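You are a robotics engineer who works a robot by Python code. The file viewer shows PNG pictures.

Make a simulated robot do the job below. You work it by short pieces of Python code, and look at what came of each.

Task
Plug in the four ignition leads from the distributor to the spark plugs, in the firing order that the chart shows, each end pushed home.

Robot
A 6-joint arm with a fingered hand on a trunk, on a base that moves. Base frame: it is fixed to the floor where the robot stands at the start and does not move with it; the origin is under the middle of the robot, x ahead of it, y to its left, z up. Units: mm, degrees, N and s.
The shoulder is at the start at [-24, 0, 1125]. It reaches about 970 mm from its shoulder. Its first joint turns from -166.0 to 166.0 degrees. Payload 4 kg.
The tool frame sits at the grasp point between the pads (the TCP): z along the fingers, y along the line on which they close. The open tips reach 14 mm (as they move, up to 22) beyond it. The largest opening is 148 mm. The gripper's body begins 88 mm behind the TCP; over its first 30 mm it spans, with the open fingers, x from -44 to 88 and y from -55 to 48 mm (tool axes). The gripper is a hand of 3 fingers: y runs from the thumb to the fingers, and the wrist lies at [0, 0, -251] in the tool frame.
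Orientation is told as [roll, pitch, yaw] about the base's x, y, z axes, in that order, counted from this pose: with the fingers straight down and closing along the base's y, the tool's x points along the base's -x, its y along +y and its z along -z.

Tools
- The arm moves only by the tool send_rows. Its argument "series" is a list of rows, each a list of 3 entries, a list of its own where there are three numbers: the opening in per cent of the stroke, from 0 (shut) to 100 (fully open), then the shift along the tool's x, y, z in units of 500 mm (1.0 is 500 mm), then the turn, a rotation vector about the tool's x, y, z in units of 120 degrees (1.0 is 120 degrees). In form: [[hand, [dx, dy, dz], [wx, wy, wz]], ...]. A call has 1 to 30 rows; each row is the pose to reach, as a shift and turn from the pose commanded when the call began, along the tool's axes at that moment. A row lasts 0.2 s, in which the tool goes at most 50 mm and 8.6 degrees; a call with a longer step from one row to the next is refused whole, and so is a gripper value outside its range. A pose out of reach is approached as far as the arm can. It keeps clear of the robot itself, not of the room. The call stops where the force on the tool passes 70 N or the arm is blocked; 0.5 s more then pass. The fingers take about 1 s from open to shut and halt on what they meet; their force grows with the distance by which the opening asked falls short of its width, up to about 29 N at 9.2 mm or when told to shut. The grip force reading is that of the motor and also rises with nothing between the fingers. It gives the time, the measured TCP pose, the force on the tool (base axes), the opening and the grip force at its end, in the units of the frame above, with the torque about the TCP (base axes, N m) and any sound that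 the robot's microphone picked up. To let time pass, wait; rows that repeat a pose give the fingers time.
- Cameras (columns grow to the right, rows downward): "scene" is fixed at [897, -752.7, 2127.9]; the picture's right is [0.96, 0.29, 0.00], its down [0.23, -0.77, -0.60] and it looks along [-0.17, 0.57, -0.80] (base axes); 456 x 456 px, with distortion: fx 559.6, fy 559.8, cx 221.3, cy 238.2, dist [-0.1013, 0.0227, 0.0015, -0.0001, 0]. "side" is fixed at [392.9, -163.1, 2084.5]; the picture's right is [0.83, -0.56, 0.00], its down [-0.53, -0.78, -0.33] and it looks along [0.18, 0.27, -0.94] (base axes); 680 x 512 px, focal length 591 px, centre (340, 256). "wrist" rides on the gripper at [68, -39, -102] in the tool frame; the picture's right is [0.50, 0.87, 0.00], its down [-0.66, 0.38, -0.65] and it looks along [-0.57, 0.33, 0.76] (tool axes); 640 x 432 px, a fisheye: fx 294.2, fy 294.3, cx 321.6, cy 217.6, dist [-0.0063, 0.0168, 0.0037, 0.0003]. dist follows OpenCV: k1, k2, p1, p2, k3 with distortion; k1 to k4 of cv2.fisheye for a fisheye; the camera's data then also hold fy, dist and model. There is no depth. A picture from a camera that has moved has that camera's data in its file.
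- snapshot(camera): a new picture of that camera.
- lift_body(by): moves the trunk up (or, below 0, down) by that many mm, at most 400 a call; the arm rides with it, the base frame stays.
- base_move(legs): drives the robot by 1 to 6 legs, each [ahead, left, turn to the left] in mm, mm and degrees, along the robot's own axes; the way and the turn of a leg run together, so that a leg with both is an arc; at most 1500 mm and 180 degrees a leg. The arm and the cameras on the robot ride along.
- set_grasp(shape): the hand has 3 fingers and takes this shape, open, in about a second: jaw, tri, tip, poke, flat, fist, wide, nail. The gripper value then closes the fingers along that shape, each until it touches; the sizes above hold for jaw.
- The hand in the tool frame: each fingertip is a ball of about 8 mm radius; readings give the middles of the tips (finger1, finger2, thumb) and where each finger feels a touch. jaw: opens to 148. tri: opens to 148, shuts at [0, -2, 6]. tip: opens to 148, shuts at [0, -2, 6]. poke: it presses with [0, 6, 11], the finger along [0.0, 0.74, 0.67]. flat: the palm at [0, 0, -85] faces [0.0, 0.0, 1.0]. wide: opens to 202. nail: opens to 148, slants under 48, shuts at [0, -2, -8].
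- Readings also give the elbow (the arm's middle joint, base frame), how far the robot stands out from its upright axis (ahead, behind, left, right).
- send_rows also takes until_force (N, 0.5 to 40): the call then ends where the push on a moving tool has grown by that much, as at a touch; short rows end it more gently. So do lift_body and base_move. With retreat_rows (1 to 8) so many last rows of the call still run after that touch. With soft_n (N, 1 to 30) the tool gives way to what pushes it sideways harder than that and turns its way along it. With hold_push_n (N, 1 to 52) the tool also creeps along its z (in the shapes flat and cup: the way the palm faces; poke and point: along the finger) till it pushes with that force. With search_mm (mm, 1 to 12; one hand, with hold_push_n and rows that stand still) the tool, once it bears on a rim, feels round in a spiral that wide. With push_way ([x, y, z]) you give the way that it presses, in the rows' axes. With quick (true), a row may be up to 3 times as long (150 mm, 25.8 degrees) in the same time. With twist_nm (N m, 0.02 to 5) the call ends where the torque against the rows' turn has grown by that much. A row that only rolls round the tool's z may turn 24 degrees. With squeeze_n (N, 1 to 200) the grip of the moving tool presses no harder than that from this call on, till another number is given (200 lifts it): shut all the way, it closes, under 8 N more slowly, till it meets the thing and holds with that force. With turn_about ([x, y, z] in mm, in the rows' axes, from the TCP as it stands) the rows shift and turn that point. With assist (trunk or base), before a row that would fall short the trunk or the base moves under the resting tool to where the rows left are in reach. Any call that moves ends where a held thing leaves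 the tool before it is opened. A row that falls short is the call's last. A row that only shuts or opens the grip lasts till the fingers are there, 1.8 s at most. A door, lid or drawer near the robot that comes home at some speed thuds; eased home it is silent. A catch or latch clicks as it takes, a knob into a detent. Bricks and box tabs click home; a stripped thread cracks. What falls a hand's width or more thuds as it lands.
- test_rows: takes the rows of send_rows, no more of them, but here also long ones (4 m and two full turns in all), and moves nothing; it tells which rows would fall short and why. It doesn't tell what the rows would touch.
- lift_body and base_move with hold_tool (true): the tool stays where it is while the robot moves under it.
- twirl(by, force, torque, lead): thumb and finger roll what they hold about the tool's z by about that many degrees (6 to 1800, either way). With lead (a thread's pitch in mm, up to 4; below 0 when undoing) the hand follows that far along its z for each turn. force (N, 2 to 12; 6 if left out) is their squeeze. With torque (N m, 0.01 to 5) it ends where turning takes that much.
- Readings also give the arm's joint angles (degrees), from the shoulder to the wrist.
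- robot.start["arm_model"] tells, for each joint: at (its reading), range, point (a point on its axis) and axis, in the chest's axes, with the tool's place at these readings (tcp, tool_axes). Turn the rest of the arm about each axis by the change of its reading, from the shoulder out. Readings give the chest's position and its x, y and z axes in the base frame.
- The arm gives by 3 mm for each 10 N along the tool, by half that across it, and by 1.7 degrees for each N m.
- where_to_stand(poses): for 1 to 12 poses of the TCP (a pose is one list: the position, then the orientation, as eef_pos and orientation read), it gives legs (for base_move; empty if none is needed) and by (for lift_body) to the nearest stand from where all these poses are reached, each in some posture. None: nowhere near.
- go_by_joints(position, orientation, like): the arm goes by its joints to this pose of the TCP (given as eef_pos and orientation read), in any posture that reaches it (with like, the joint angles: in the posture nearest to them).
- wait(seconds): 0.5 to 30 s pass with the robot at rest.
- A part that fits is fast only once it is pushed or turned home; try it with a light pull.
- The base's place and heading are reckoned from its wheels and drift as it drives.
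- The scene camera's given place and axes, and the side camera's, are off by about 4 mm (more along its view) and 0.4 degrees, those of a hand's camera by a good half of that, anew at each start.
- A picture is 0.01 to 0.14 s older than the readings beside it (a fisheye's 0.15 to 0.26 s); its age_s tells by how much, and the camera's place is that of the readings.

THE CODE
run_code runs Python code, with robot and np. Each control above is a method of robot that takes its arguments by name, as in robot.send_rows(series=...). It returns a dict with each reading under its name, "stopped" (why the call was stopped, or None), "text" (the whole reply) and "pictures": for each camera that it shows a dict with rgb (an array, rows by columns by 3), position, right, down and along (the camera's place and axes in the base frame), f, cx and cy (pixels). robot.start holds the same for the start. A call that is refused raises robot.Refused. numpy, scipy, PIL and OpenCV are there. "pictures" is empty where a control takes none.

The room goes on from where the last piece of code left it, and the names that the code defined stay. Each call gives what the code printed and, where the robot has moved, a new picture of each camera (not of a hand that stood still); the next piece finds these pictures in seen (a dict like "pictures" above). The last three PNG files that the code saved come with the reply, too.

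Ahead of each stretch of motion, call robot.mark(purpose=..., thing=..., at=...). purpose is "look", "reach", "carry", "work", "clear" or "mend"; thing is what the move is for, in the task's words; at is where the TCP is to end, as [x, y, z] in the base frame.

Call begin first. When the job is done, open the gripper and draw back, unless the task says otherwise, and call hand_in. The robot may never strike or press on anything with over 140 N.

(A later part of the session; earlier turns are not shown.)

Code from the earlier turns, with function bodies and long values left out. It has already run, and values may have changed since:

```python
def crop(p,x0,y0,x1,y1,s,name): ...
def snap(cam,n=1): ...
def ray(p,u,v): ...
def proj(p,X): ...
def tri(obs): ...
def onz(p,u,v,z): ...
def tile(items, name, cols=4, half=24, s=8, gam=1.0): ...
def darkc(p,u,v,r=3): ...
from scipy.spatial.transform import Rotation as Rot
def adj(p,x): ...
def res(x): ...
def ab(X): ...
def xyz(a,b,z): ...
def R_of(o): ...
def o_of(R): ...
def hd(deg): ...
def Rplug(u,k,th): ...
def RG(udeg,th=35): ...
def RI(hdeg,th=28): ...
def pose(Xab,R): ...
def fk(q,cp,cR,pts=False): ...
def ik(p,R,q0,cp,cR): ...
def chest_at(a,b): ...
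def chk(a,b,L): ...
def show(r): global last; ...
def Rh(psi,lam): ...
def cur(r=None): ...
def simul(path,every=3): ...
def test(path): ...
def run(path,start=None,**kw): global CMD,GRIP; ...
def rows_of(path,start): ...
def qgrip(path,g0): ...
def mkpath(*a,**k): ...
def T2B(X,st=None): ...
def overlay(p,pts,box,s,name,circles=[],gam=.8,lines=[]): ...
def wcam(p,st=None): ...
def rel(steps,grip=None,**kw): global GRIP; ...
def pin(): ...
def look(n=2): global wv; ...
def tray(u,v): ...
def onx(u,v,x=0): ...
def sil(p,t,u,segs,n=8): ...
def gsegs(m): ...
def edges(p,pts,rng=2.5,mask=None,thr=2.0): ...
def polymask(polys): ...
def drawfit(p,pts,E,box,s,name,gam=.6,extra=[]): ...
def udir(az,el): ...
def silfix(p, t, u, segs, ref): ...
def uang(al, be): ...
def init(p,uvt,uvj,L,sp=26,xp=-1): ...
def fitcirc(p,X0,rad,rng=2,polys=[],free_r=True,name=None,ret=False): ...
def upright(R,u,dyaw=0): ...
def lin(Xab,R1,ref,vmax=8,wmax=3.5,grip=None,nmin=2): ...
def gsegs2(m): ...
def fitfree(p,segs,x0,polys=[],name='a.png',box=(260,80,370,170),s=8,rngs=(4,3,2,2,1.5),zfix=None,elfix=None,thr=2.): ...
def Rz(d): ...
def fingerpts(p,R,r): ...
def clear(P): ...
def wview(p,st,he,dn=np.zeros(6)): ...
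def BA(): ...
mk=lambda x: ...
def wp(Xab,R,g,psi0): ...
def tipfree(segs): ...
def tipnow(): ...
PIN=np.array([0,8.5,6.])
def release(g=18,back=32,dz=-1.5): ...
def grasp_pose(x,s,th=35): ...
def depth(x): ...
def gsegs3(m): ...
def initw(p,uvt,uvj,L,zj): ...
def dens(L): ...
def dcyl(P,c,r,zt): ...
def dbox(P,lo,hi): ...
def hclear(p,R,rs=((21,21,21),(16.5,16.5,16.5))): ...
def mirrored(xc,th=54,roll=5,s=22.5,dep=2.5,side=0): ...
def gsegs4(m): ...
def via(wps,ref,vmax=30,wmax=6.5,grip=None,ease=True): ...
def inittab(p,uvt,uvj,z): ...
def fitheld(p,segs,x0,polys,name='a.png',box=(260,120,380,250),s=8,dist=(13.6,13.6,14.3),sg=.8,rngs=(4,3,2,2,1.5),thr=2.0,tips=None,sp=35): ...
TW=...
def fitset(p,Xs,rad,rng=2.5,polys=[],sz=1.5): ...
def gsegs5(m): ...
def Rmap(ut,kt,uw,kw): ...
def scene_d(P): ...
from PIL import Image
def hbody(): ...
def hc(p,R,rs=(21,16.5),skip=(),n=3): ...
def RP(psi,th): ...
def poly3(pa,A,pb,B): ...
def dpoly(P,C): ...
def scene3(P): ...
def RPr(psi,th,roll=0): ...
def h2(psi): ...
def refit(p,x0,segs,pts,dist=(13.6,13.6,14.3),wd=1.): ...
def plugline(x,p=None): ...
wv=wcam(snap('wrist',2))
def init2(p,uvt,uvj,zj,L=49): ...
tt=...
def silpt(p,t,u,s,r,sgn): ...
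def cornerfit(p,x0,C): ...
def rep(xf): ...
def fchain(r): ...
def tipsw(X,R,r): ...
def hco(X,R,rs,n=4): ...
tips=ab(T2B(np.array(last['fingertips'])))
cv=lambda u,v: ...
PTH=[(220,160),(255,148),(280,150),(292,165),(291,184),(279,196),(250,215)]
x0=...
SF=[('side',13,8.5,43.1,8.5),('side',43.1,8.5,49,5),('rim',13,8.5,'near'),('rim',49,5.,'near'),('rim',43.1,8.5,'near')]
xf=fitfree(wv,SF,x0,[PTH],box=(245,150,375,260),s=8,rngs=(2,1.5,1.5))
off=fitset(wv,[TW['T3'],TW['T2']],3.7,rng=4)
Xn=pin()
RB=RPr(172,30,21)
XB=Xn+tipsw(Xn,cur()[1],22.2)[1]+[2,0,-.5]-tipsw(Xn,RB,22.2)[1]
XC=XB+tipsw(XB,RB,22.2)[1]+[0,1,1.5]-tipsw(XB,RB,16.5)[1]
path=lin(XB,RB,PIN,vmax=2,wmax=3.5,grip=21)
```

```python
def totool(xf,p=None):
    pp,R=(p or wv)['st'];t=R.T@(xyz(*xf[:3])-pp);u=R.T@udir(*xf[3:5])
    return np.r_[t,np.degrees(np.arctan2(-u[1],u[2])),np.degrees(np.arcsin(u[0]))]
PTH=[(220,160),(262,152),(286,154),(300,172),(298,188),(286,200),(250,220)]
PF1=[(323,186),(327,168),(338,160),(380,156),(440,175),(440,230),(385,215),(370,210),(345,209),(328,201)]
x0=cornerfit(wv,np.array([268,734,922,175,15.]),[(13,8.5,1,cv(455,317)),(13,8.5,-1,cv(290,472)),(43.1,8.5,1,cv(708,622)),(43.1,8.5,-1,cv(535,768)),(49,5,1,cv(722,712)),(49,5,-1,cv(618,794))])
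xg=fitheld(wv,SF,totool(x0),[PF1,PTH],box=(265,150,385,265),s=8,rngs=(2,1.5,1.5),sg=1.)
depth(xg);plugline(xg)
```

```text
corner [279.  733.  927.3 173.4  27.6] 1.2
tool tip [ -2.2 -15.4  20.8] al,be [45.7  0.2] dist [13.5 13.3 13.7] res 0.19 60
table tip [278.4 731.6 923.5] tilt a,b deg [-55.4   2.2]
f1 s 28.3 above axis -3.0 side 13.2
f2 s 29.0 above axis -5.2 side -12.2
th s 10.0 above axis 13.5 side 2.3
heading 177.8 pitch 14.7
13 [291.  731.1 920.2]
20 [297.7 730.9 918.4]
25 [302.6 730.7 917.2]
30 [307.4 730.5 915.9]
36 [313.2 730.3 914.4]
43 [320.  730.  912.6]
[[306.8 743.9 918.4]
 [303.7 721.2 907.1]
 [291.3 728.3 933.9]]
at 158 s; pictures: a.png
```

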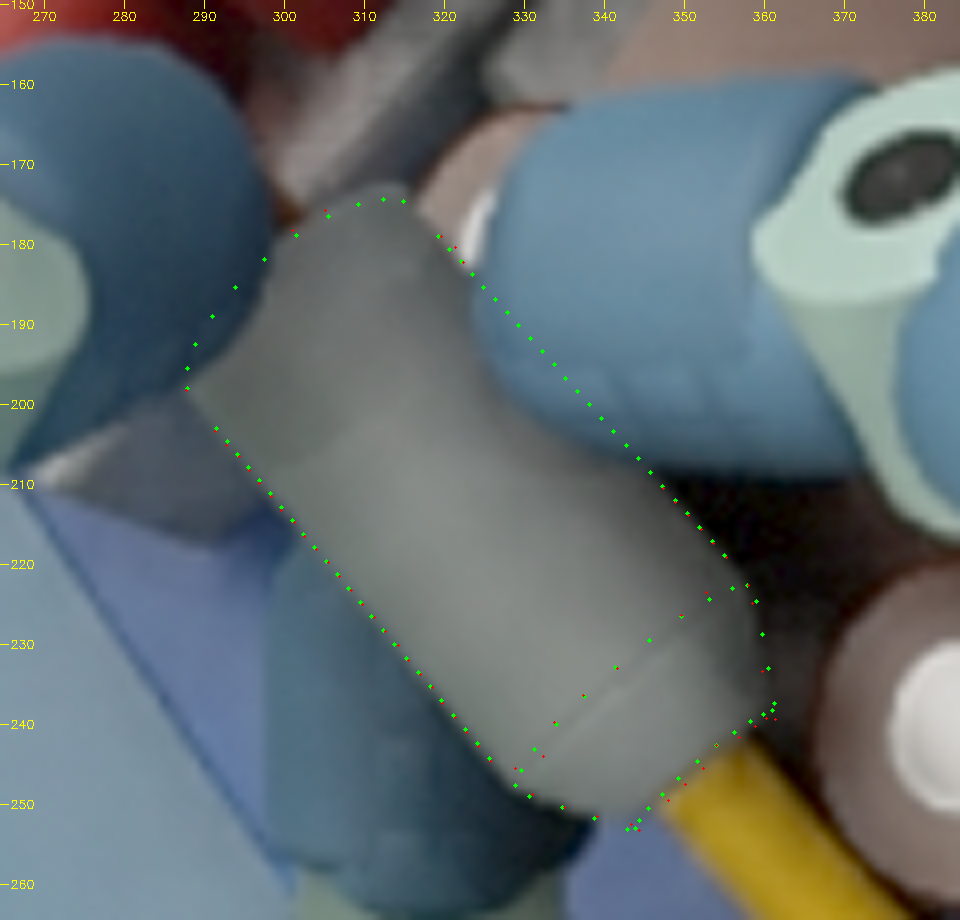

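```python
ref=xg[:3].copy()
def toab_pin(tipab,R):return np.array(tipab,float)-ab(R@ref)+ab(R@PIN)
RU=Rh(205,-xg[3]);XU=toab_pin(TW['T2']+[-1,1,15],RU);print(XU)
Rc=cur()[1]
def slerp(Ra,Rb,f):return Rot.from_rotvec(f*Rot.from_matrix(Rb@Ra.T).as_rotvec()).as_matrix()@Ra
path=via([((305,722,935),slerp(Rc,RU,.13)),((315,715,953),slerp(Rc,RU,.55)),(XU,RU)],PIN,wmax=7.5)
print([(hc(p,R,(16,),n=1)[0][:2],ab(p+R@ref).round().tolist()) for g,p,R in path])
simul(path,every=2)
for al in (46,35,25,20):
  for psi in (195,205,215):
    R=Rh(psi,-al);X=np.r_[333.8,740.2,902.6+28.6-(4.5 if al>40 else 13)]+3*ab(hd(psi))*-1
    print(al,psi,[c[:2] for c in hc(xyz(*X)-R@PIN,R,(15.5,),n=4)])
```

```text
[337.3 745.7 945. ]
[(('bootT4', 10.5), [278.0, 728.0, 928.0]), (('cordB', 17.9), [278.0, 720.0, 938.0]), (('cordB', 18.7), [278.0, 717.0, 941.0]), (('cordB', 21.5), [279.0, 715.0, 942.0]), (('cordB', 25.9), [280.0, 714.0, 943.0]), (('cordB', 31.0), [283.0, 712.0, 942.0]), (('cordB', 36.1), [286.0, 711.0, 941.0]), (('cordB', 40.7), [290.0, 711.0, 939.0]), (('cordB', 44.6), [294.0, 711.0, 936.0]), (('T1', 42.3), [299.0, 713.0, 934.0]), (('T1', 38.0), [304.0, 716.0, 931.0]), (('T1', 33.4), [311.0, 721.0, 928.0]), (('bootT4', 27.1), [317.0, 727.0, 925.0]), (('bootT4', 19.0), [325.0, 733.0, 922.0]), (('bootT4', 12.9), [330.0, 739.0, 919.0]), (('bootT4', 9.7), [333.0, 741.0, 918.0])]
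0 [304. 728. 928.] [39. 53.  0. 79. 60. 82. 13.] 0.0
2 [303. 717. 947.] [38. 42.  0. 88. 54. 69. 12.] 0.0
4 [303. 714. 955.] [34. 34.  0. 95. 47. 56. 14.] 0.0
6 [305. 711. 959.] [ 29.  28.   0. 101.  38.  42.  20.] 0.0
8 [308. 711. 958.] [ 23.  24.   0. 106.  20.  29.  35.] 0.0
10 [313. 716. 955.] [ 17.  23.   0. 109. -17.  21.  70.] 0.0
12 [319. 727. 951.] [ 10.  26.   0. 110. -61.  25. 112.] 0.0
14 [326. 739. 945.] [  6.  30.   0. 109. -80.  36. 130.] 0.0
15 [328. 741. 943.] [  5.  32.   0. 109. -83.  38. 133.] 0.0
rows 16 max joint step 24.1
46 195 [('T1', -1.5), ('T2', 0.1), ('bootT4', 4.6), ('cordB', 9.3)]
46 205 [('T2', 0.1), ('T1', 2.1), ('bootT4', 8.2), ('cordB', 12.9)]
46 215 [('T2', 0.1), ('T1', 7.0), ('bootT4', 12.2), ('cap', 13.1)]
35 195 [('T1', -3.4), ('T2', 0.6), ('bootT4', 2.8), ('cordB', 8.0)]
35 205 [('T2', 0.6), ('T1', 0.7), ('bootT4', 5.8), ('cap', 9.2)]
35 215 [('T2', 0.6), ('T1', 6.3), ('cap', 9.2), ('bootT4', 9.5)]
25 195 [('bootT4', 1.5), ('T1', 2.9), ('T2', 3.9), ('cordB', 6.1)]
25 205 [('bootT4', 3.8), ('T2', 3.9), ('T1', 5.4), ('cordB', 8.9)]
25 215 [('T2', 3.9), ('bootT4', 7.2), ('T1', 9.8), ('cordB', 12.2)]
20 195 [('bootT4', 0.9), ('cordB', 3.6), ('T2', 5.6), ('T1', 6.3)]
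20 205 [('bootT4', 2.8), ('T2', 5.6), ('cordB', 7.9), ('T1', 8.4)]
20 215 [('T2', 5.6), ('bootT4', 6.0), ('cordB', 11.1), ('T1', 11.8)]
at 158 s; pictures: none, as the robot has not moved
```

```python
RU=Rh(207,-xg[3]);XU=toab_pin(TW['T2']+[-1,0,15],RU)
path=via([((305,722,934),RPr(170,42,16)),((312,712,953),Rh(172,5)),((326,728,951),Rh(183,-38)),(XU,RU)],PIN,wmax=7.8)
cl=[hc(p,R,(16,),n=1)[0][:2] for g,p,R in path];print(cl)
simul(path,every=3);assert min(c[1] for c in cl)>4
robot.mark(purpose='carry',thing='grey end of the second lead to the tower for plug 2',at=[float(v) for v in path[-1][1]])
run(path);look();print(pin())
Image.fromarray(wv['rgb']).resize((1280,864),Image.LANCZOS).save('c.png')
xg=fitheld(wv,SF,xg,[PF1,PTH],box=(265,135,385,265),s=7,rngs=(4,3,2,1.5,1.5),sg=1.);depth(xg)
```

```text
[('T1', 10.9), ('cordB', 21.5), ('cordB', 21.2), ('cordB', 20.8), ('cordB', 21.2), ('cordB', 22.2), ('cordB', 23.4), ('cordB', 24.3), ('cordB', 25.7), ('cordB', 28.5), ('cordB', 30.8), ('cordB', 32.9), ('T1', 31.2), ('T1', 27.8), ('T1', 25.5), ('bootT4', 21.7), ('bootT4', 16.6), ('bootT4', 12.7), ('bootT4', 10.7)]
0 [304. 728. 927.] [39. 53.  0. 79. 60. 82. 15.] 0.0
3 [303. 716. 951.] [35. 39.  0. 90. 48. 64. 30.] 0.0
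6 [303. 713. 959.] [27. 32.  0. 91. 25. 54. 55.] 0.0
9 [305. 714. 958.] [18. 30.  0. 92. -3. 49. 81.] 0.0
12 [311. 722. 954.] [  9.  31.   0.  96. -35.  47. 107.] 0.0
15 [320. 732. 948.] [  4.  32.   0. 103. -63.  44. 124.] 0.0
18 [328. 740. 943.] [  6.  31.   0. 110. -86.  37. 134.] 0.0
rows 19 max joint step 10.9
stop None | ab [328.5 740.5 942.8] o [45.7, 0.0, -110.1] F [ 0.5 -0.8 -0.7] T [0.04, 0.0, -0.04] w 24.5 gf 8.6 
 tips [[9.9, 5.9, 1.9], [-16.9, 7.3, 5.4], [-0.4, -17.0, 4.5]] q [5.5, 31.0, 0.0, 110.5, -86.1, 37.0, 134.2]
  ['touch: [[4.5, 3.3, 0.7], [-11.7, 6.3, 2.2], [-1.4, -11.7, 3.3]]', "joints allow a turn about the tool's z of: [30.0, -300.0]"]
stop None | ab [328.  740.4 942.5] o [45.7, 0.1, -110.1] F [-0.2 -0.1 -0.1] T [0.02, 0.01, 0.03] w 24.4 gf 9.3 
 tips [[9.9, 5.9, 1.9], [-16.2, 7.5, 4.8], [-0.4, -17.0, 4.5]] q [5.6, 31.1, 0.0, 110.4, -86.0, 37.0, 134.1]
  ['mean force: [0.07, -0.21, -0.82]', 'touch: [[4.1, 3.8, 1.6], [-12.5, 7.0, 2.0], [-1.1, -11.2, 3.7]]']
[337.1 745.  944.4]
tool tip [ -2.3 -13.9  20.6] al,be [44.6  3.4] dist [13.8 13.  13.8] res 0.31 65
table tip [333.5 740.7 918.2] tilt a,b deg [-0.6  3.7]
f1 s 26.4 above axis -0.9 side 13.8
f2 s 27.1 above axis -4.1 side -12.3
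th s 9.2 above axis 13.5 side 2.4
at 163 s; pictures: scene, wrist, side, c.png, a.png
```

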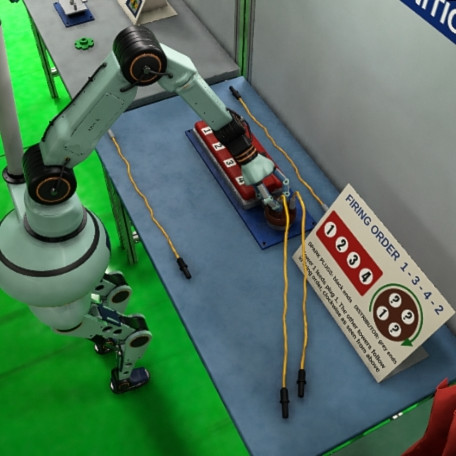

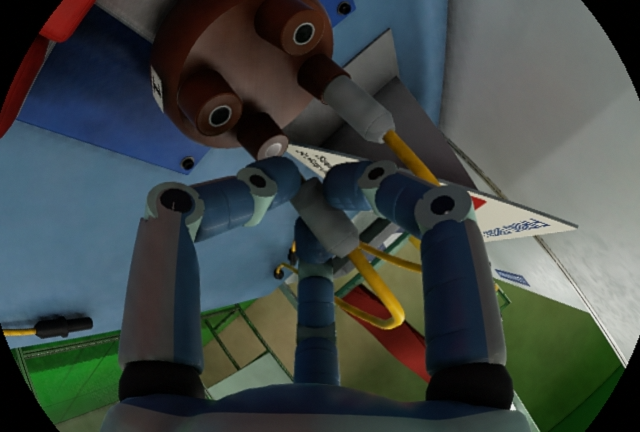

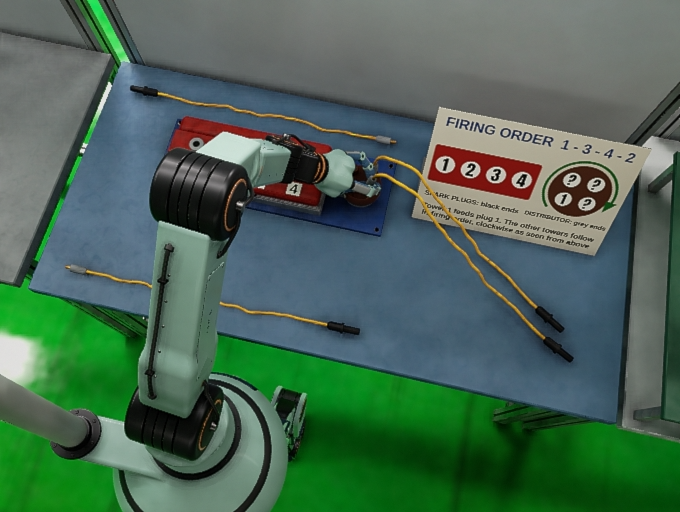

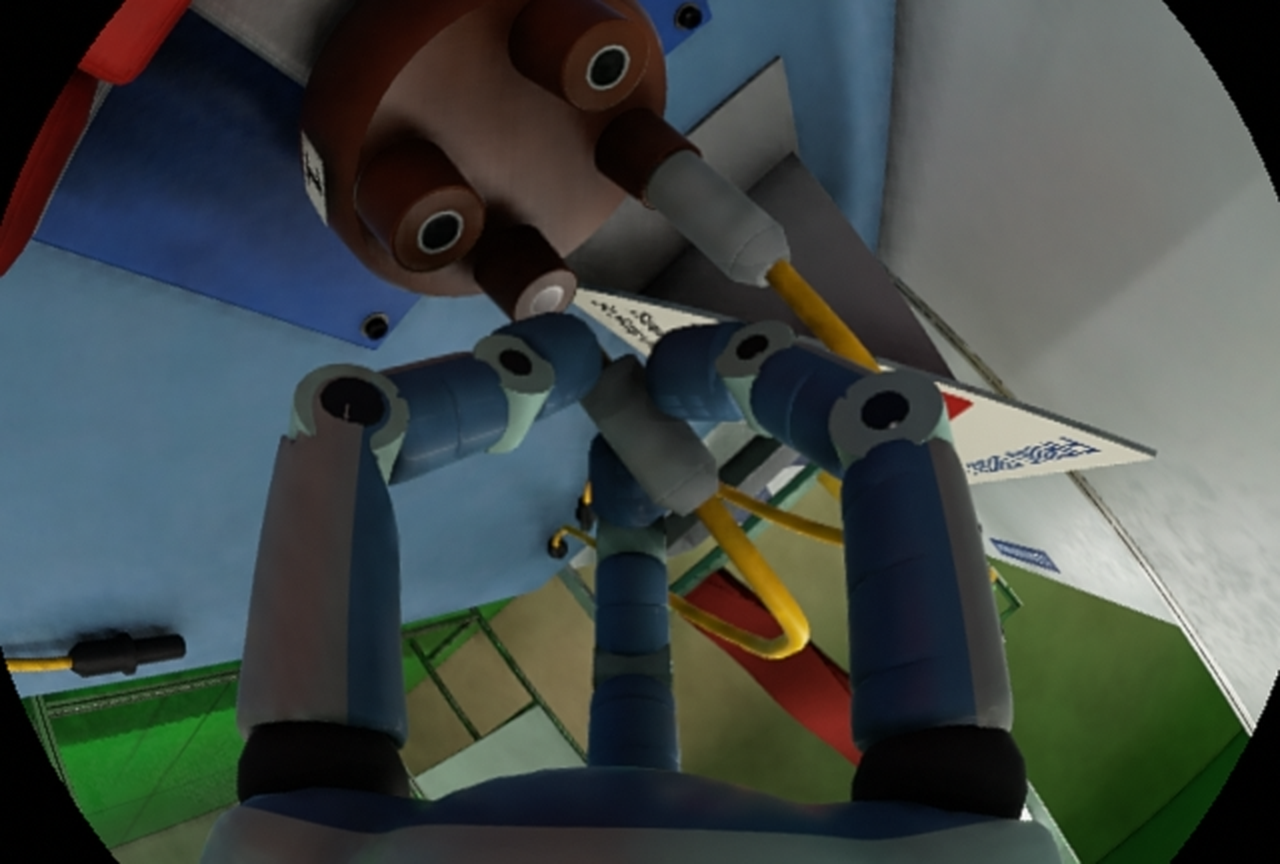

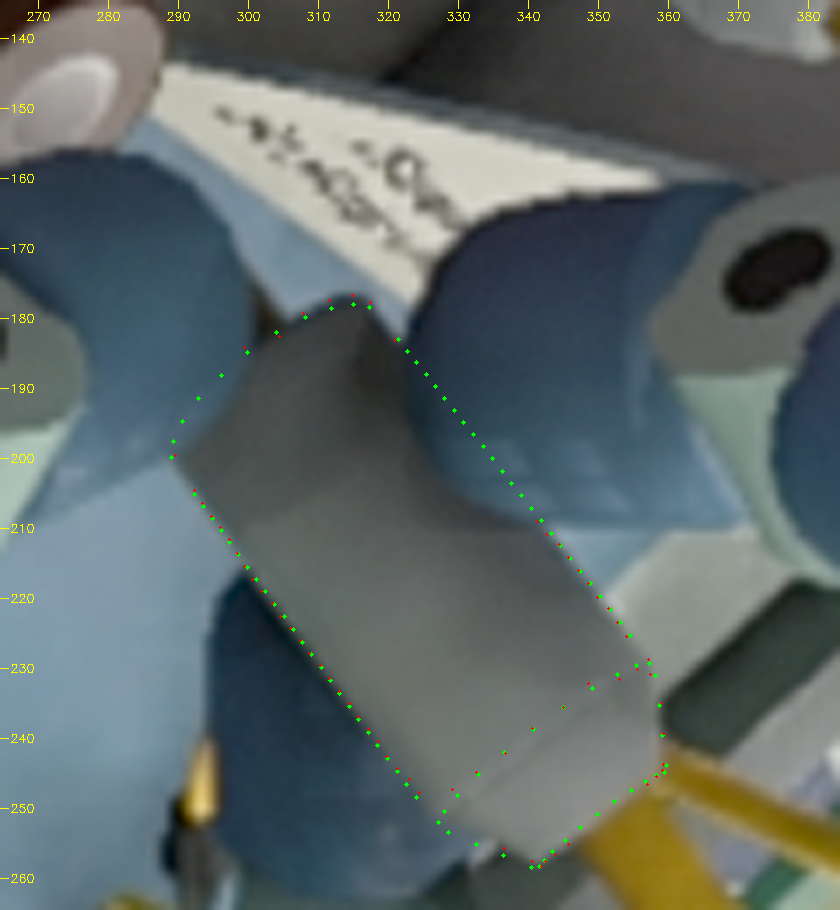

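```python
off=fitset(wv,[TW['T1'],TW['T3']],3.7,rng=3)
c2=fitcirc(wv,TW['T2']+off,3.7,2.5,polys=[[(240,160),(275,155),(300,165),(300,220),(240,220)]],free_r=False)[0];c2b=fitcirc(wv,TW['T2']+off,10,2.5,polys=[[(240,160),(275,155),(300,165),(300,220),(240,220)]],free_r=False)[0]
print('T2 by set',TW['T2']+off,'ring',c2,'rim',c2b)
H=(TW['T2']+off)*.5+c2*.5
ref=xg[:3].copy();R1=upright(cur()[1],uang(*xg[3:5]))
robot.mark(purpose='work',thing='grey end of the second lead into its tower',at=[float(v) for v in xyz(*(H+[0,0,-13]))-R1@ref])
run(lin(H+[0,0,3.5],R1,ref,vmax=5))
e=H-tipnow();print('err',e)
rel([(e[0],e[1],-2),(e[0],e[1],-4.3),(e[0],e[1],e[2]-3.3)],until_force=3)
print('tip',tipnow(),'depth',H[2]-tipnow()[2])
look();crop(wv,240,120,400,280,6,'b.png')
xg2=fitheld(wv,SF,xg,[PF1,PTH],box=(265,135,385,265),s=7,rngs=(3,2,1.5,1.5),sg=1.);depth(xg2)
```

```text
set offset [-2.1  1.4  1.6] res 0.3
T2 by set [331.7 741.6 904.2] ring [330.  741.3 904.2] rim [331.4 741.2 904.2]
stop None | ab [325.9 743.6 932.9] o [44.7, -3.7, -110.0] F [ 0.  -0.6 -0.1] T [0.03, 0.01, -0.02] w 24.8 gf 8.8 
 tips [[10.1, 4.6, 2.5], [-15.4, 7.7, 5.6], [-0.4, -17.0, 4.5]] q [4.8, 33.1, 0.0, 107.6, -80.5, 38.9, 127.3]
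  ['touch: [[4.9, 3.9, 0.4], [-11.2, 7.1, 2.1], [-1.2, -11.7, 4.1]]', "joints allow a turn about the tool's z of: [40.0, -300.0]"]
err [-0.9 -0.8 -4.5]
stop stopped in row 3: the force on the tool changed by as much as was asked; the commanded pose now lies on the row's line, as far along as the tool got | ab [323.  742.1 928.5] o [44.7, -3.7, -110.0] F [0.1 0.3 1.9] T [0.02, -0.01, -0.01] w 24.3 gf 11.0 
 tips [[10.1, 6.0, 2.1], [-15.4, 7.7, 5.6], [0.0, -16.3, 3.5]] q [4.6, 33.6, 0.0, 107.7, -81.2, 38.9, 128.2]
  ['touch: [[5.2, 4.2, 0.4], [-10.4, 6.8, 1.8], [-0.9, -12.4, 4.8]]', "joints allow a turn about the tool's z of: [40.0, -300.0]", "stopped in row 3: the force on the tool changed by as much as was asked; the commanded pose now lies on the row's line, as far along as the tool got"]
tip [328.8 740.7 904.3] depth -0.12940756198725012
stop None | ab [323.  742.1 928.7] o [44.8, -3.6, -110.0] F [ 1.  -0.1  1.9] T [0.04, 0.0, 0.0] w 24.2 gf 9.3 
 tips [[10.1, 6.0, 2.1], [-15.5, 9.3, 4.6], [0.0, -16.3, 3.5]] q [4.6, 33.6, 0.0, 107.7, -81.2, 38.9, 128.2]
  ['mean force: [-0.22, 0.25, 1.18]', 'touch: [[4.7, 5.0, 1.6], [-10.9, 6.2, 2.1], [-0.9, -12.3, 4.9]]']
tool tip [ -1.7 -13.1  20.1] al,be [44.3  3.6] dist [13.5 13.2 14.1] res 0.25 61
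table tip [328.8 741.5 905.3] tilt a,b deg [0.4 0.2]
f1 s 25.5 above axis -1.1 side 13.4
f2 s 27.6 above axis -5.2 side -12.1
th s 9.5 above axis 13.9 side 2.3
at 167 s; pictures: scene, wrist, side, b.png, a.png
```

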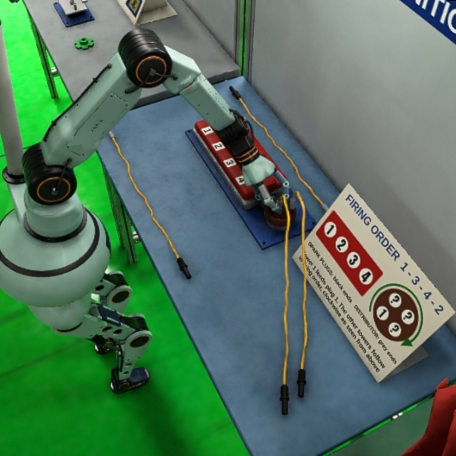

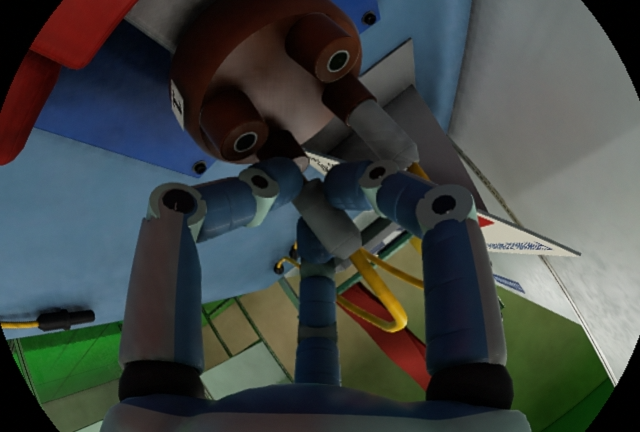

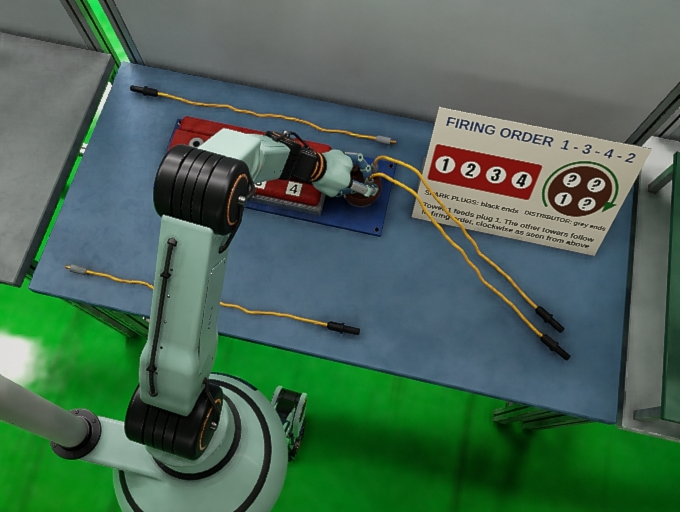

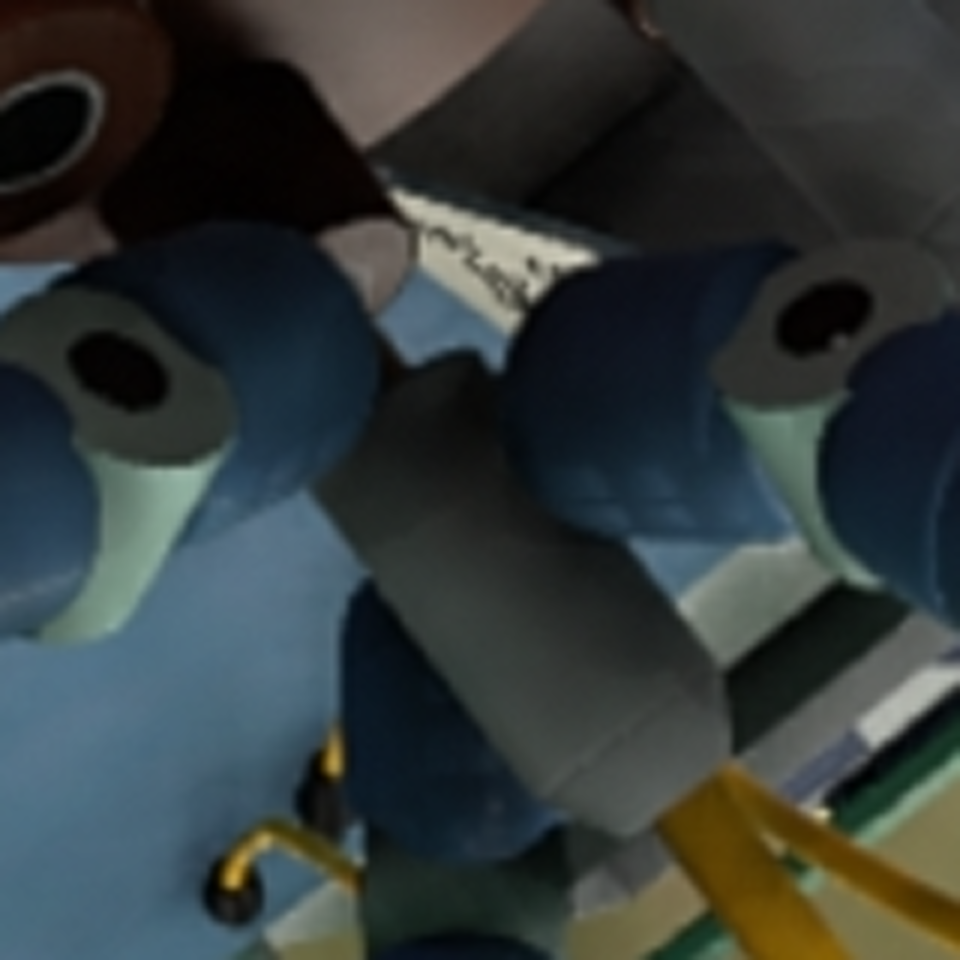

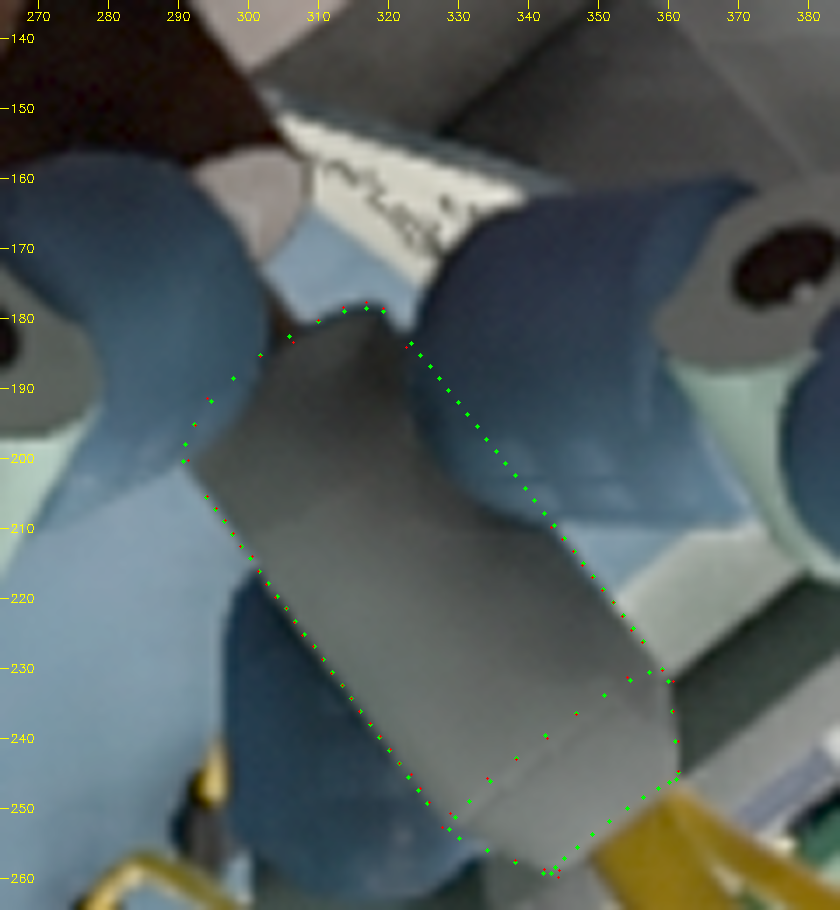

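```python
off=fitset(wv,[TW['T1'],TW['T3']],3.7,rng=3)
c2b=fitcirc(wv,TW['T2']+off,10,2.5,polys=[[(240,170),(255,158),(280,154),(296,160),(304,180),(300,220),(240,220)]],free_r=False)[0]
xg=xg2;ref=xg[:3].copy();H=TW['T2']+off;print(H,c2b,tipnow())
e=H-tipnow();print('err',e)
rel([(e[0]*.5,e[1]*.5,1.0),(e[0],e[1],0.8),(e[0],e[1],-1),(e[0],e[1],-3),(e[0],e[1],-4.5)],until_force=4)
look();print('tip',tipnow(),'depth',H[2]-tipnow()[2]);crop(wv,240,120,400,280,6,'b.png')
xg2=fitheld(wv,SF,xg,[PF1,PTH],box=(265,135,385,265),s=7,rngs=(3,2,1.5,1.5),sg=1.);depth(xg2)
```

```text
set offset [-2.2  1.8  1.8] res 0.4
[331.6 742.  904.4] [331.3 742.4 904.4] [328.8 741.5 905.3]
err [ 2.8  0.5 -0.9]
stop stopped in row 5: the force on the tool changed by as much as was asked; the commanded pose now lies on the row's line, as far along as the tool got | ab [327.8 741.5 925.7] o [44.7, -3.7, -110.1] F [0.3 0.4 0.9] T [0.04, -0.01, 0.02] w 24.1 gf 12.4 
 tips [[10.1, 6.0, 2.1], [-15.5, 9.3, 4.6], [0.0, -16.3, 3.5]] q [5.0, 33.7, 0.0, 107.7, -81.6, 38.7, 128.3]
  ['touch: [[3.7, 4.8, 1.1], [-11.6, 7.8, 1.7], [-1.4, -10.9, 4.4]]', "joints allow a turn about the tool's z of: [40.0, -300.0]", "stopped in row 5: the force on the tool changed by as much as was asked; the commanded pose now lies on the row's line, as far along as the tool got"]
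stop None | ab [327.3 742.4 926.6] o [44.7, -3.7, -110.1] F [0.5 0.4 0.1] T [0.01, 0.05, 0.0] w 24.1 gf 9.4 
 tips [[10.1, 6.0, 2.1], [-15.5, 9.3, 4.6], [0.0, -16.3, 3.5]] q [5.1, 33.8, 0.0, 107.5, -81.4, 38.7, 128.1]
  ['mean force: [0.0, -0.43, 1.35]', 'touch: [[4.9, 4.6, 1.7], [-11.2, 6.9, 1.7], [-0.4, -12.2, 4.6]]']
tip [333.  741.7 903.2] depth 1.1734418064160081
tool tip [ -1.6 -12.6  19.2] al,be [44.7  4.3] dist [13.6 13.  13.8] res 0.23 62
table tip [332.7 741.7 904.2] tilt a,b deg [-0.2  0.6]
f1 s 24.3 above axis -1.2 side 13.6
f2 s 26.8 above axis -5.3 side -11.9
th s 8.4 above axis 13.6 side 2.3
at 169 s; pictures: scene, wrist, side, b.png, a.png
```

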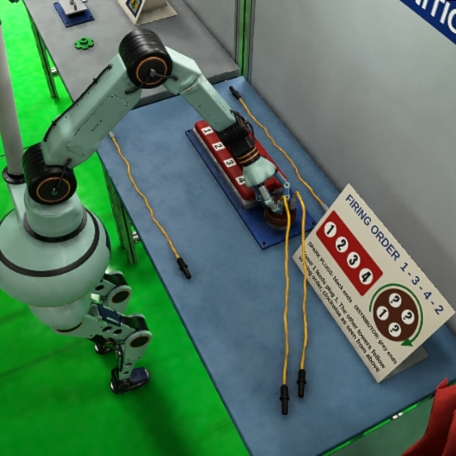

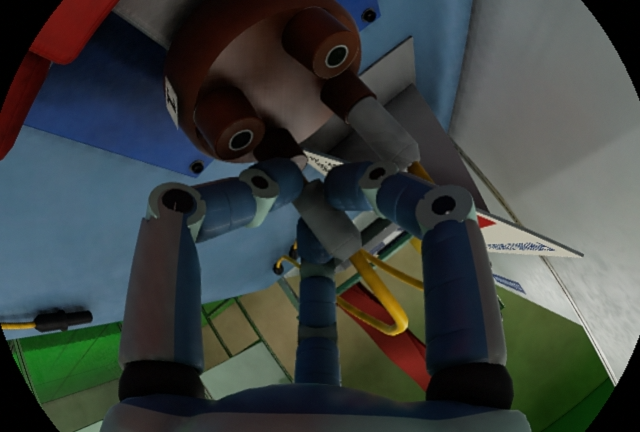

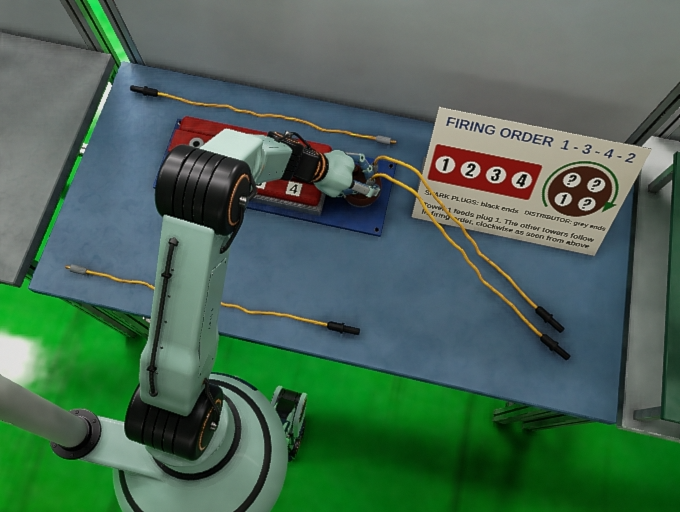

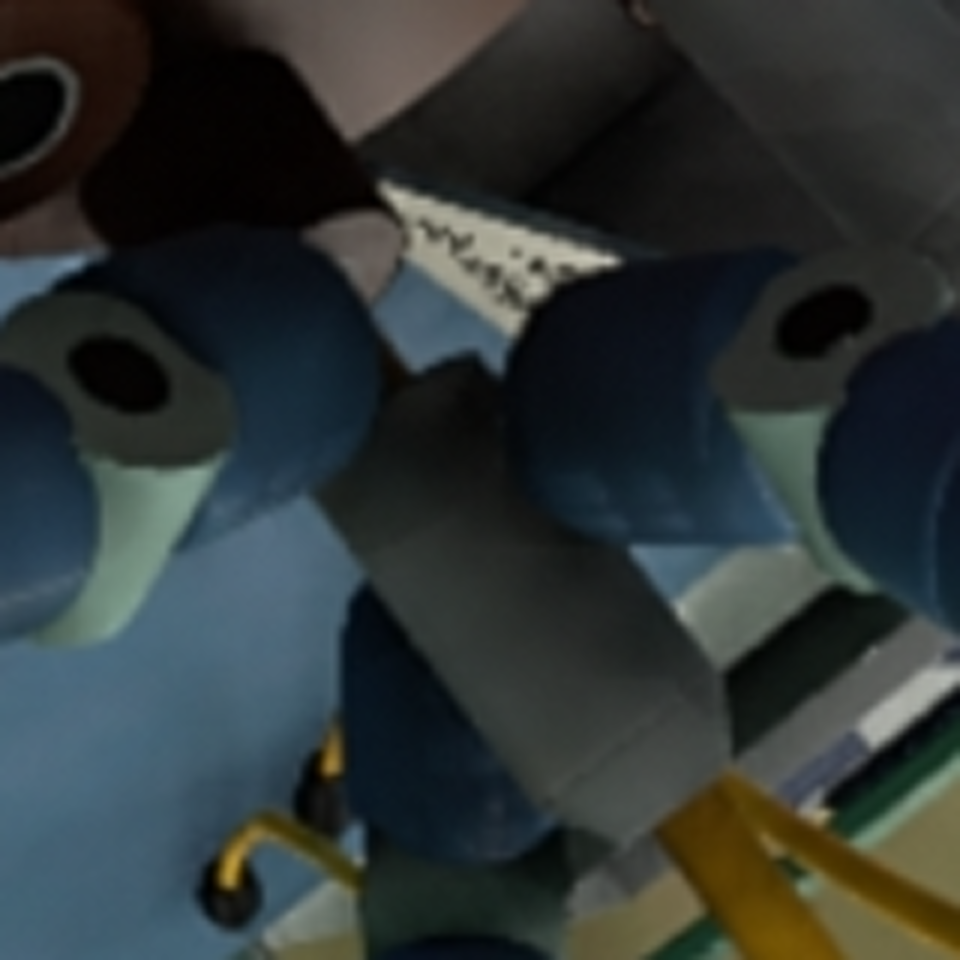

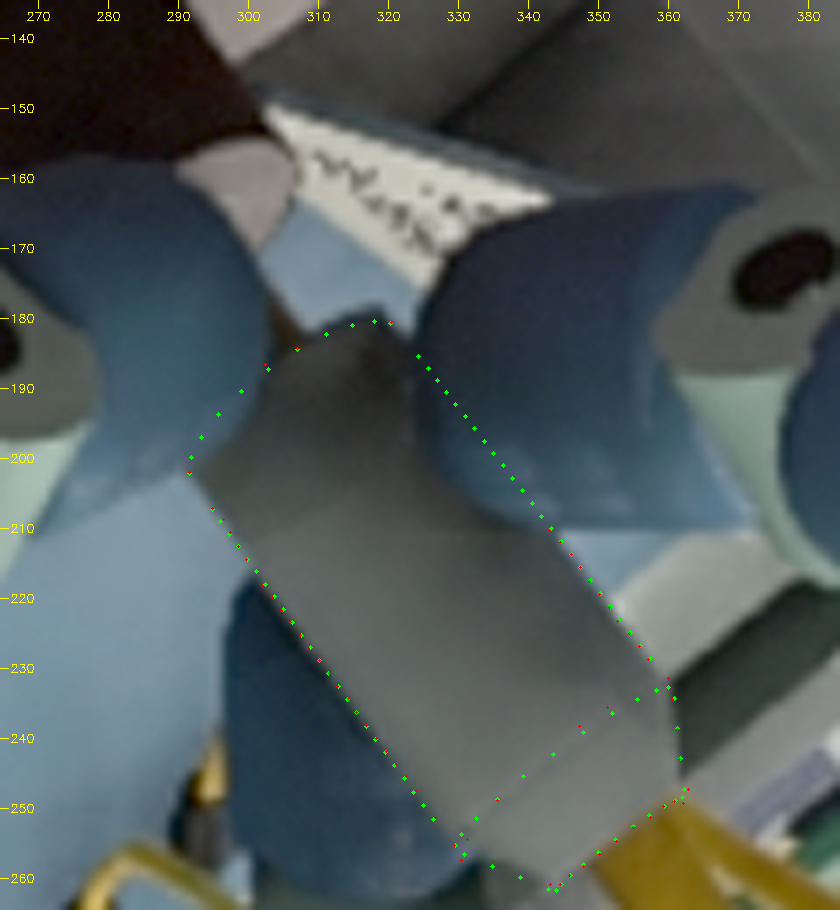

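```python
wv=wcam(snap('wrist',8))
off=fitset(wv,[TW['T1'],TW['T3']],3.7,rng=3)
for k in('T1','T3'):print(k,fitcirc(wv,TW[k]+off,3.7,2),fitcirc(wv,TW[k]+off,10,2))
PT2=[(240,170),(255,158),(280,155),(294,160),(303,172),(304,185),(300,220),(240,220)]
c2b=fitcirc(wv,TW['T2']+off,10,2.5,polys=[PT2],free_r=False)[0];print(TW['T2']+off,c2b)
xg2=fitheld(wv,SF+[('side',2,3.5,12,3.5)],xg2,[PF1,PT2],box=(265,135,385,265),s=7,rngs=(2,1.5,1.5),sg=1.,thr=1.5);depth(xg2)
pp,R=wv['st'];t_=np.radians(np.arange(0,360,10));H=TW['T2']+off
ring=lambda c,r:[xyz(c[0]+r*np.cos(a),c[1]+r*np.sin(a),c[2]) for a in t_]
tp=ab(pp+R@xg2[:3])
from PIL import ImageDraw
box=(262,130,332,200);s=14
im=Image.fromarray((255*(wv['rgb']/255.)**.55).astype(np.uint8)).crop(box).resize((70*s,70*s),Image.BICUBIC);d=ImageDraw.Draw(im)
for P_,c in((ring(H,10),'lime'),(ring(H,3.7),'cyan'),(ring(tp,3.5),'red'),([a[0] for a in sil(wv,pp+R@xg2[:3],R@uang(*xg2[3:5]),[('side',0,3.5,13,3.5)])],'yellow')):
    for u,v in proj(wv,P_):x,y=(u+.5-box[0])*s,(v+.5-box[1])*s;d.ellipse([x-2,y-2,x+2,y+2],fill=c)
im.save('b.png')
print(ab(wv['position']),ab(ray(wv,292,165)[1]))
```

```text
set offset [-1.7  2.1  0.5] res 0.3
T1 (array([288.1, 742.1, 903.1]), np.float64(3.78965714648508)) (array([287.8, 742. , 903.1]), np.float64(9.939833727653868))
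T3 (array([287.9, 786.2, 903.1]), np.float64(3.8351474416275466)) (array([287.5, 786.7, 903.1]), np.float64(10.218714979013898))
[332.1 742.3 903.1] [331.7 742.4 903.1]
tool tip [ -1.6 -12.7  19.2] al,be [44.8  4.4] dist [13.7 13.  13.8] res 0.22 60
table tip [332.6 741.7 904.2] tilt a,b deg [-0.4  0.6]
f1 s 24.3 above axis -1.2 side 13.6
f2 s 26.8 above axis -5.3 side -11.9
th s 8.4 above axis 13.6 side 2.2
[206.7 763.8 966.4] [ 0.9 -0.1 -0.5]
at 169 s; pictures: a.png, b.png
```

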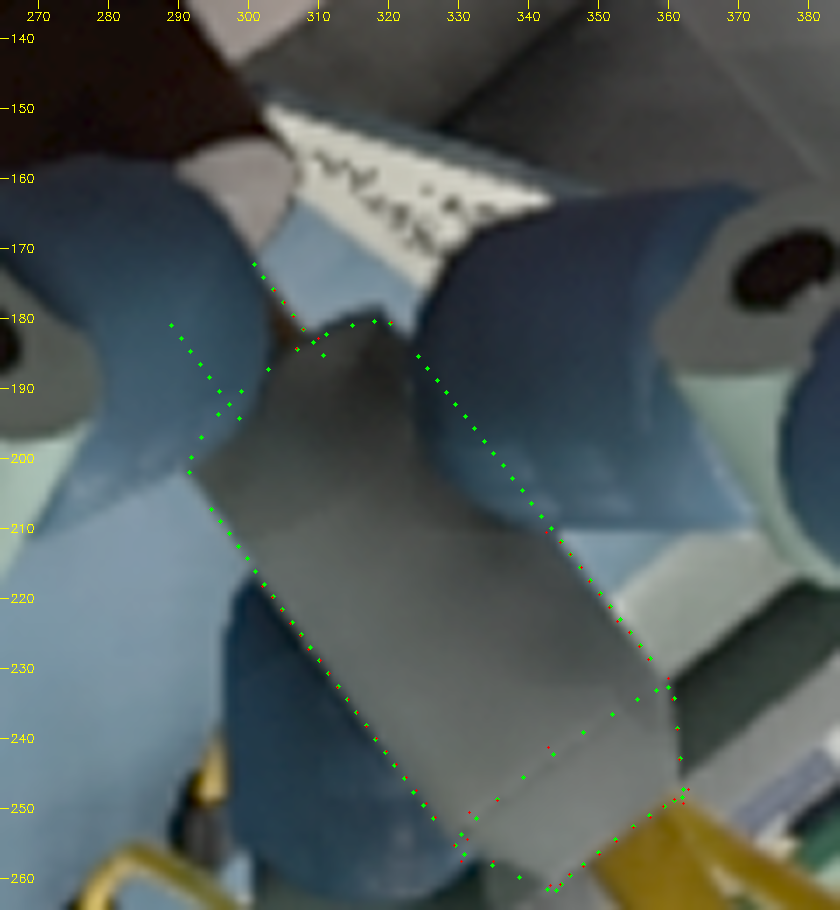

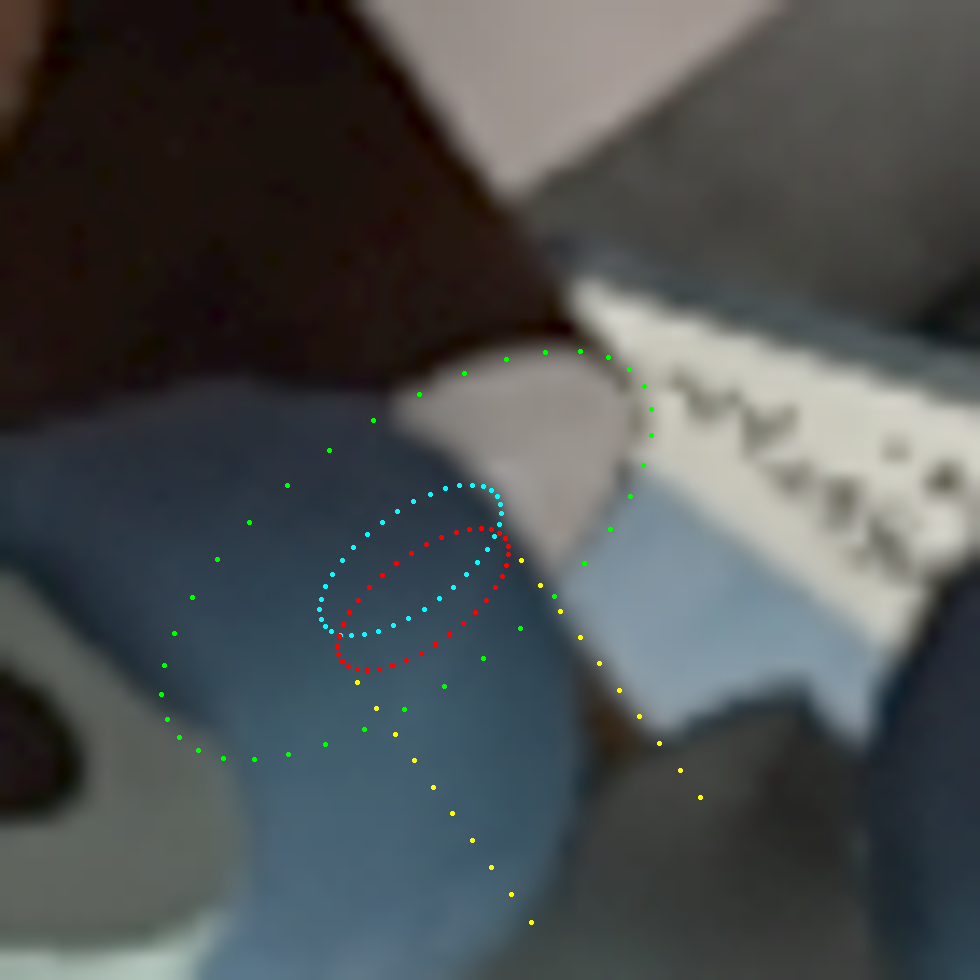

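```python
off=fitset(wv,[TW['T1'],TW['T3']],3.7,rng=3,sz=50);off10=fitset(wv,[TW['T1'],TW['T3']],10,rng=3,sz=50)
pp,R=wv['st'];tp=ab(pp+R@xg2[:3]);cam=ab(wv['position'])
for o in(off,off10):
    H=TW['T2']+o;c=fitcirc(wv,H,10,2.5,polys=[PT2],free_r=False)[0]
    q=cam+(tp-cam)*(H[2]-cam[2])/(tp[2]-cam[2])
    th=ab(T2B(np.array(last['fingertips'][2])+[0,-2,-1.5]))[0]
    print('H',H.round(1),c.round(1),'tip',tp.round(1),'on plane',q.round(1),'thumb',th.round(1),'gap',round(np.hypot(np.hypot(*(th-H)[:2])-10,th[2]-H[2])-8.8,1))
print(last['text'])
```

```text
set offset [-1.7  2.1  0.5] res 0.3
set offset [-0.9  1.7 -0.3] res 0.1
H [332.1 742.3 903.1] [331.7 742.4 903.1] tip [332.6 741.7 904.2] on plane [335.  741.3 903.1] thumb [317.3 736.4 912.3] gap 2.2
H [332.9 741.9 902.3] [333.2 742.3 902.3] tip [332.6 741.7 904.2] on plane [336.6 741.  902.3] thumb [317.3 736.4 912.3] gap 3.2
time_s: 168.6
eef_pos: [765.7, 268.3, 926.6]
orientation: [44.7, -3.7, -110.1]
ft_force: [0.6, -0.1, 0.1]
mean force: [0.0, -0.43, 1.35]
wrist_torque: [0.01, 0.05, 0.0]
gripper_width: 24.1
gripper_force: 9.4
shape: jaw
fingertips: [[10.1, 6.0, 2.1], [-15.5, 9.3, 4.6], [0.0, -16.3, 3.5]]
touch: [[4.9, 4.6, 1.7], [-11.2, 6.9, 1.7], [-0.4, -12.2, 4.6]]
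joint angles: [5.1, 33.8, 0.0, 107.5, -81.4, 38.7, 128.1]
elbow: [437.9, 208.5, 1384.1]
trunk travel left (down, up): [-275.0, 42.0]
robot x, y, heading: [244.7, 50.5, 44.2]
stands out: [576.0, 278.0, 368.0, 260.0]
chest position: [202.2, 12.4, 1128.8]
chest axes: [[0.7146, 0.687, -0.1321], [-0.6931, 0.7209, -0.0001], [0.0952, 0.0916, 0.9912]]
at 169 s; pictures: none, as the robot has not moved
```

```python
xg=xg2;ref=xg[:3].copy()
def status(k='T2',others=('T1','T3'),polys=None,segs=None,rngs=(3,2,1.5,1.5)):
    global xg,off,H
    off=fitset(wv,[TW[o] for o in others],3.7,rng=3,sz=3);H=TW[k]+off
    xg=fitheld(wv,segs or SF,xg,polys or [PF1,PTH],box=(265,135,385,265),s=7,rngs=rngs,sg=1.);depth(xg)
    print('tip - hole',(tipnow()-H).round(1))
rel([(-.7,.4,-.2),(-1.4,.8,-.4),(-2,1,-.6),(-2,1,-1.6),(-2,1,-2.6)],until_force=2.5)
look(4);status();crop(wv,240,120,400,280,6,'b.png')
```

```text
stop stopped in row 5: the force on the tool changed by as much as was asked; the commanded pose now lies on the row's line, as far along as the tool got | ab [325.6 742.8 927. ] o [44.7, -3.7, -110.1] F [ 0.9 -0.3  1.2] T [0.05, 0.0, 0.02] w 23.5 gf 12.8 
 tips [[10.1, 6.0, 2.1], [-14.8, 9.5, 3.7], [-0.3, -15.0, 3.3]] q [4.8, 33.8, 0.0, 107.6, -81.4, 38.8, 128.3]
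  ['touch: [[4.0, 5.7, 1.9], [-11.5, 7.1, 2.5], [-1.2, -10.6, 5.1]]', "joints allow a turn about the tool's z of: [40.0, -300.0]", "stopped in row 5: the force on the tool changed by as much as was asked; the commanded pose now lies on the row's line, as far along as the tool got"]
stop None | ab [325.3 743.3 927.2] o [44.7, -3.7, -110.1] F [0.7 0.3 1.2] T [0.02, -0.01, -0.01] w 24.3 gf 8.7 
 tips [[10.1, 6.0, 2.1], [-14.1, 8.6, 4.9], [-0.4, -15.1, 4.0]] q [4.8, 33.8, 0.0, 107.5, -81.3, 38.9, 128.2]
  ['mean force: [0.57, -0.91, 1.33]', 'touch: [[3.5, 4.9, 1.6], [-10.7, 7.3, 2.0], [-1.2, -11.1, 3.8]]']
set offset [-2.1  2.5  1.4] res 0.2
tool tip [ -2.8 -10.3  19.5] al,be [38.8  0.5] dist [13.3 12.4 13.6] res 0.3 63
table tip [332.9 742.4 906.3] tilt a,b deg [ 6.7 -0.2]
f1 s 23.7 above axis -1.9 side 13.1
f2 s 23.3 above axis -5.6 side -11.1
th s 9.1 above axis 13.4 side 2.5
tip - hole [ 1.2 -0.3  2.3]
at 171 s; pictures: scene, wrist, side, a.png, b.png
```

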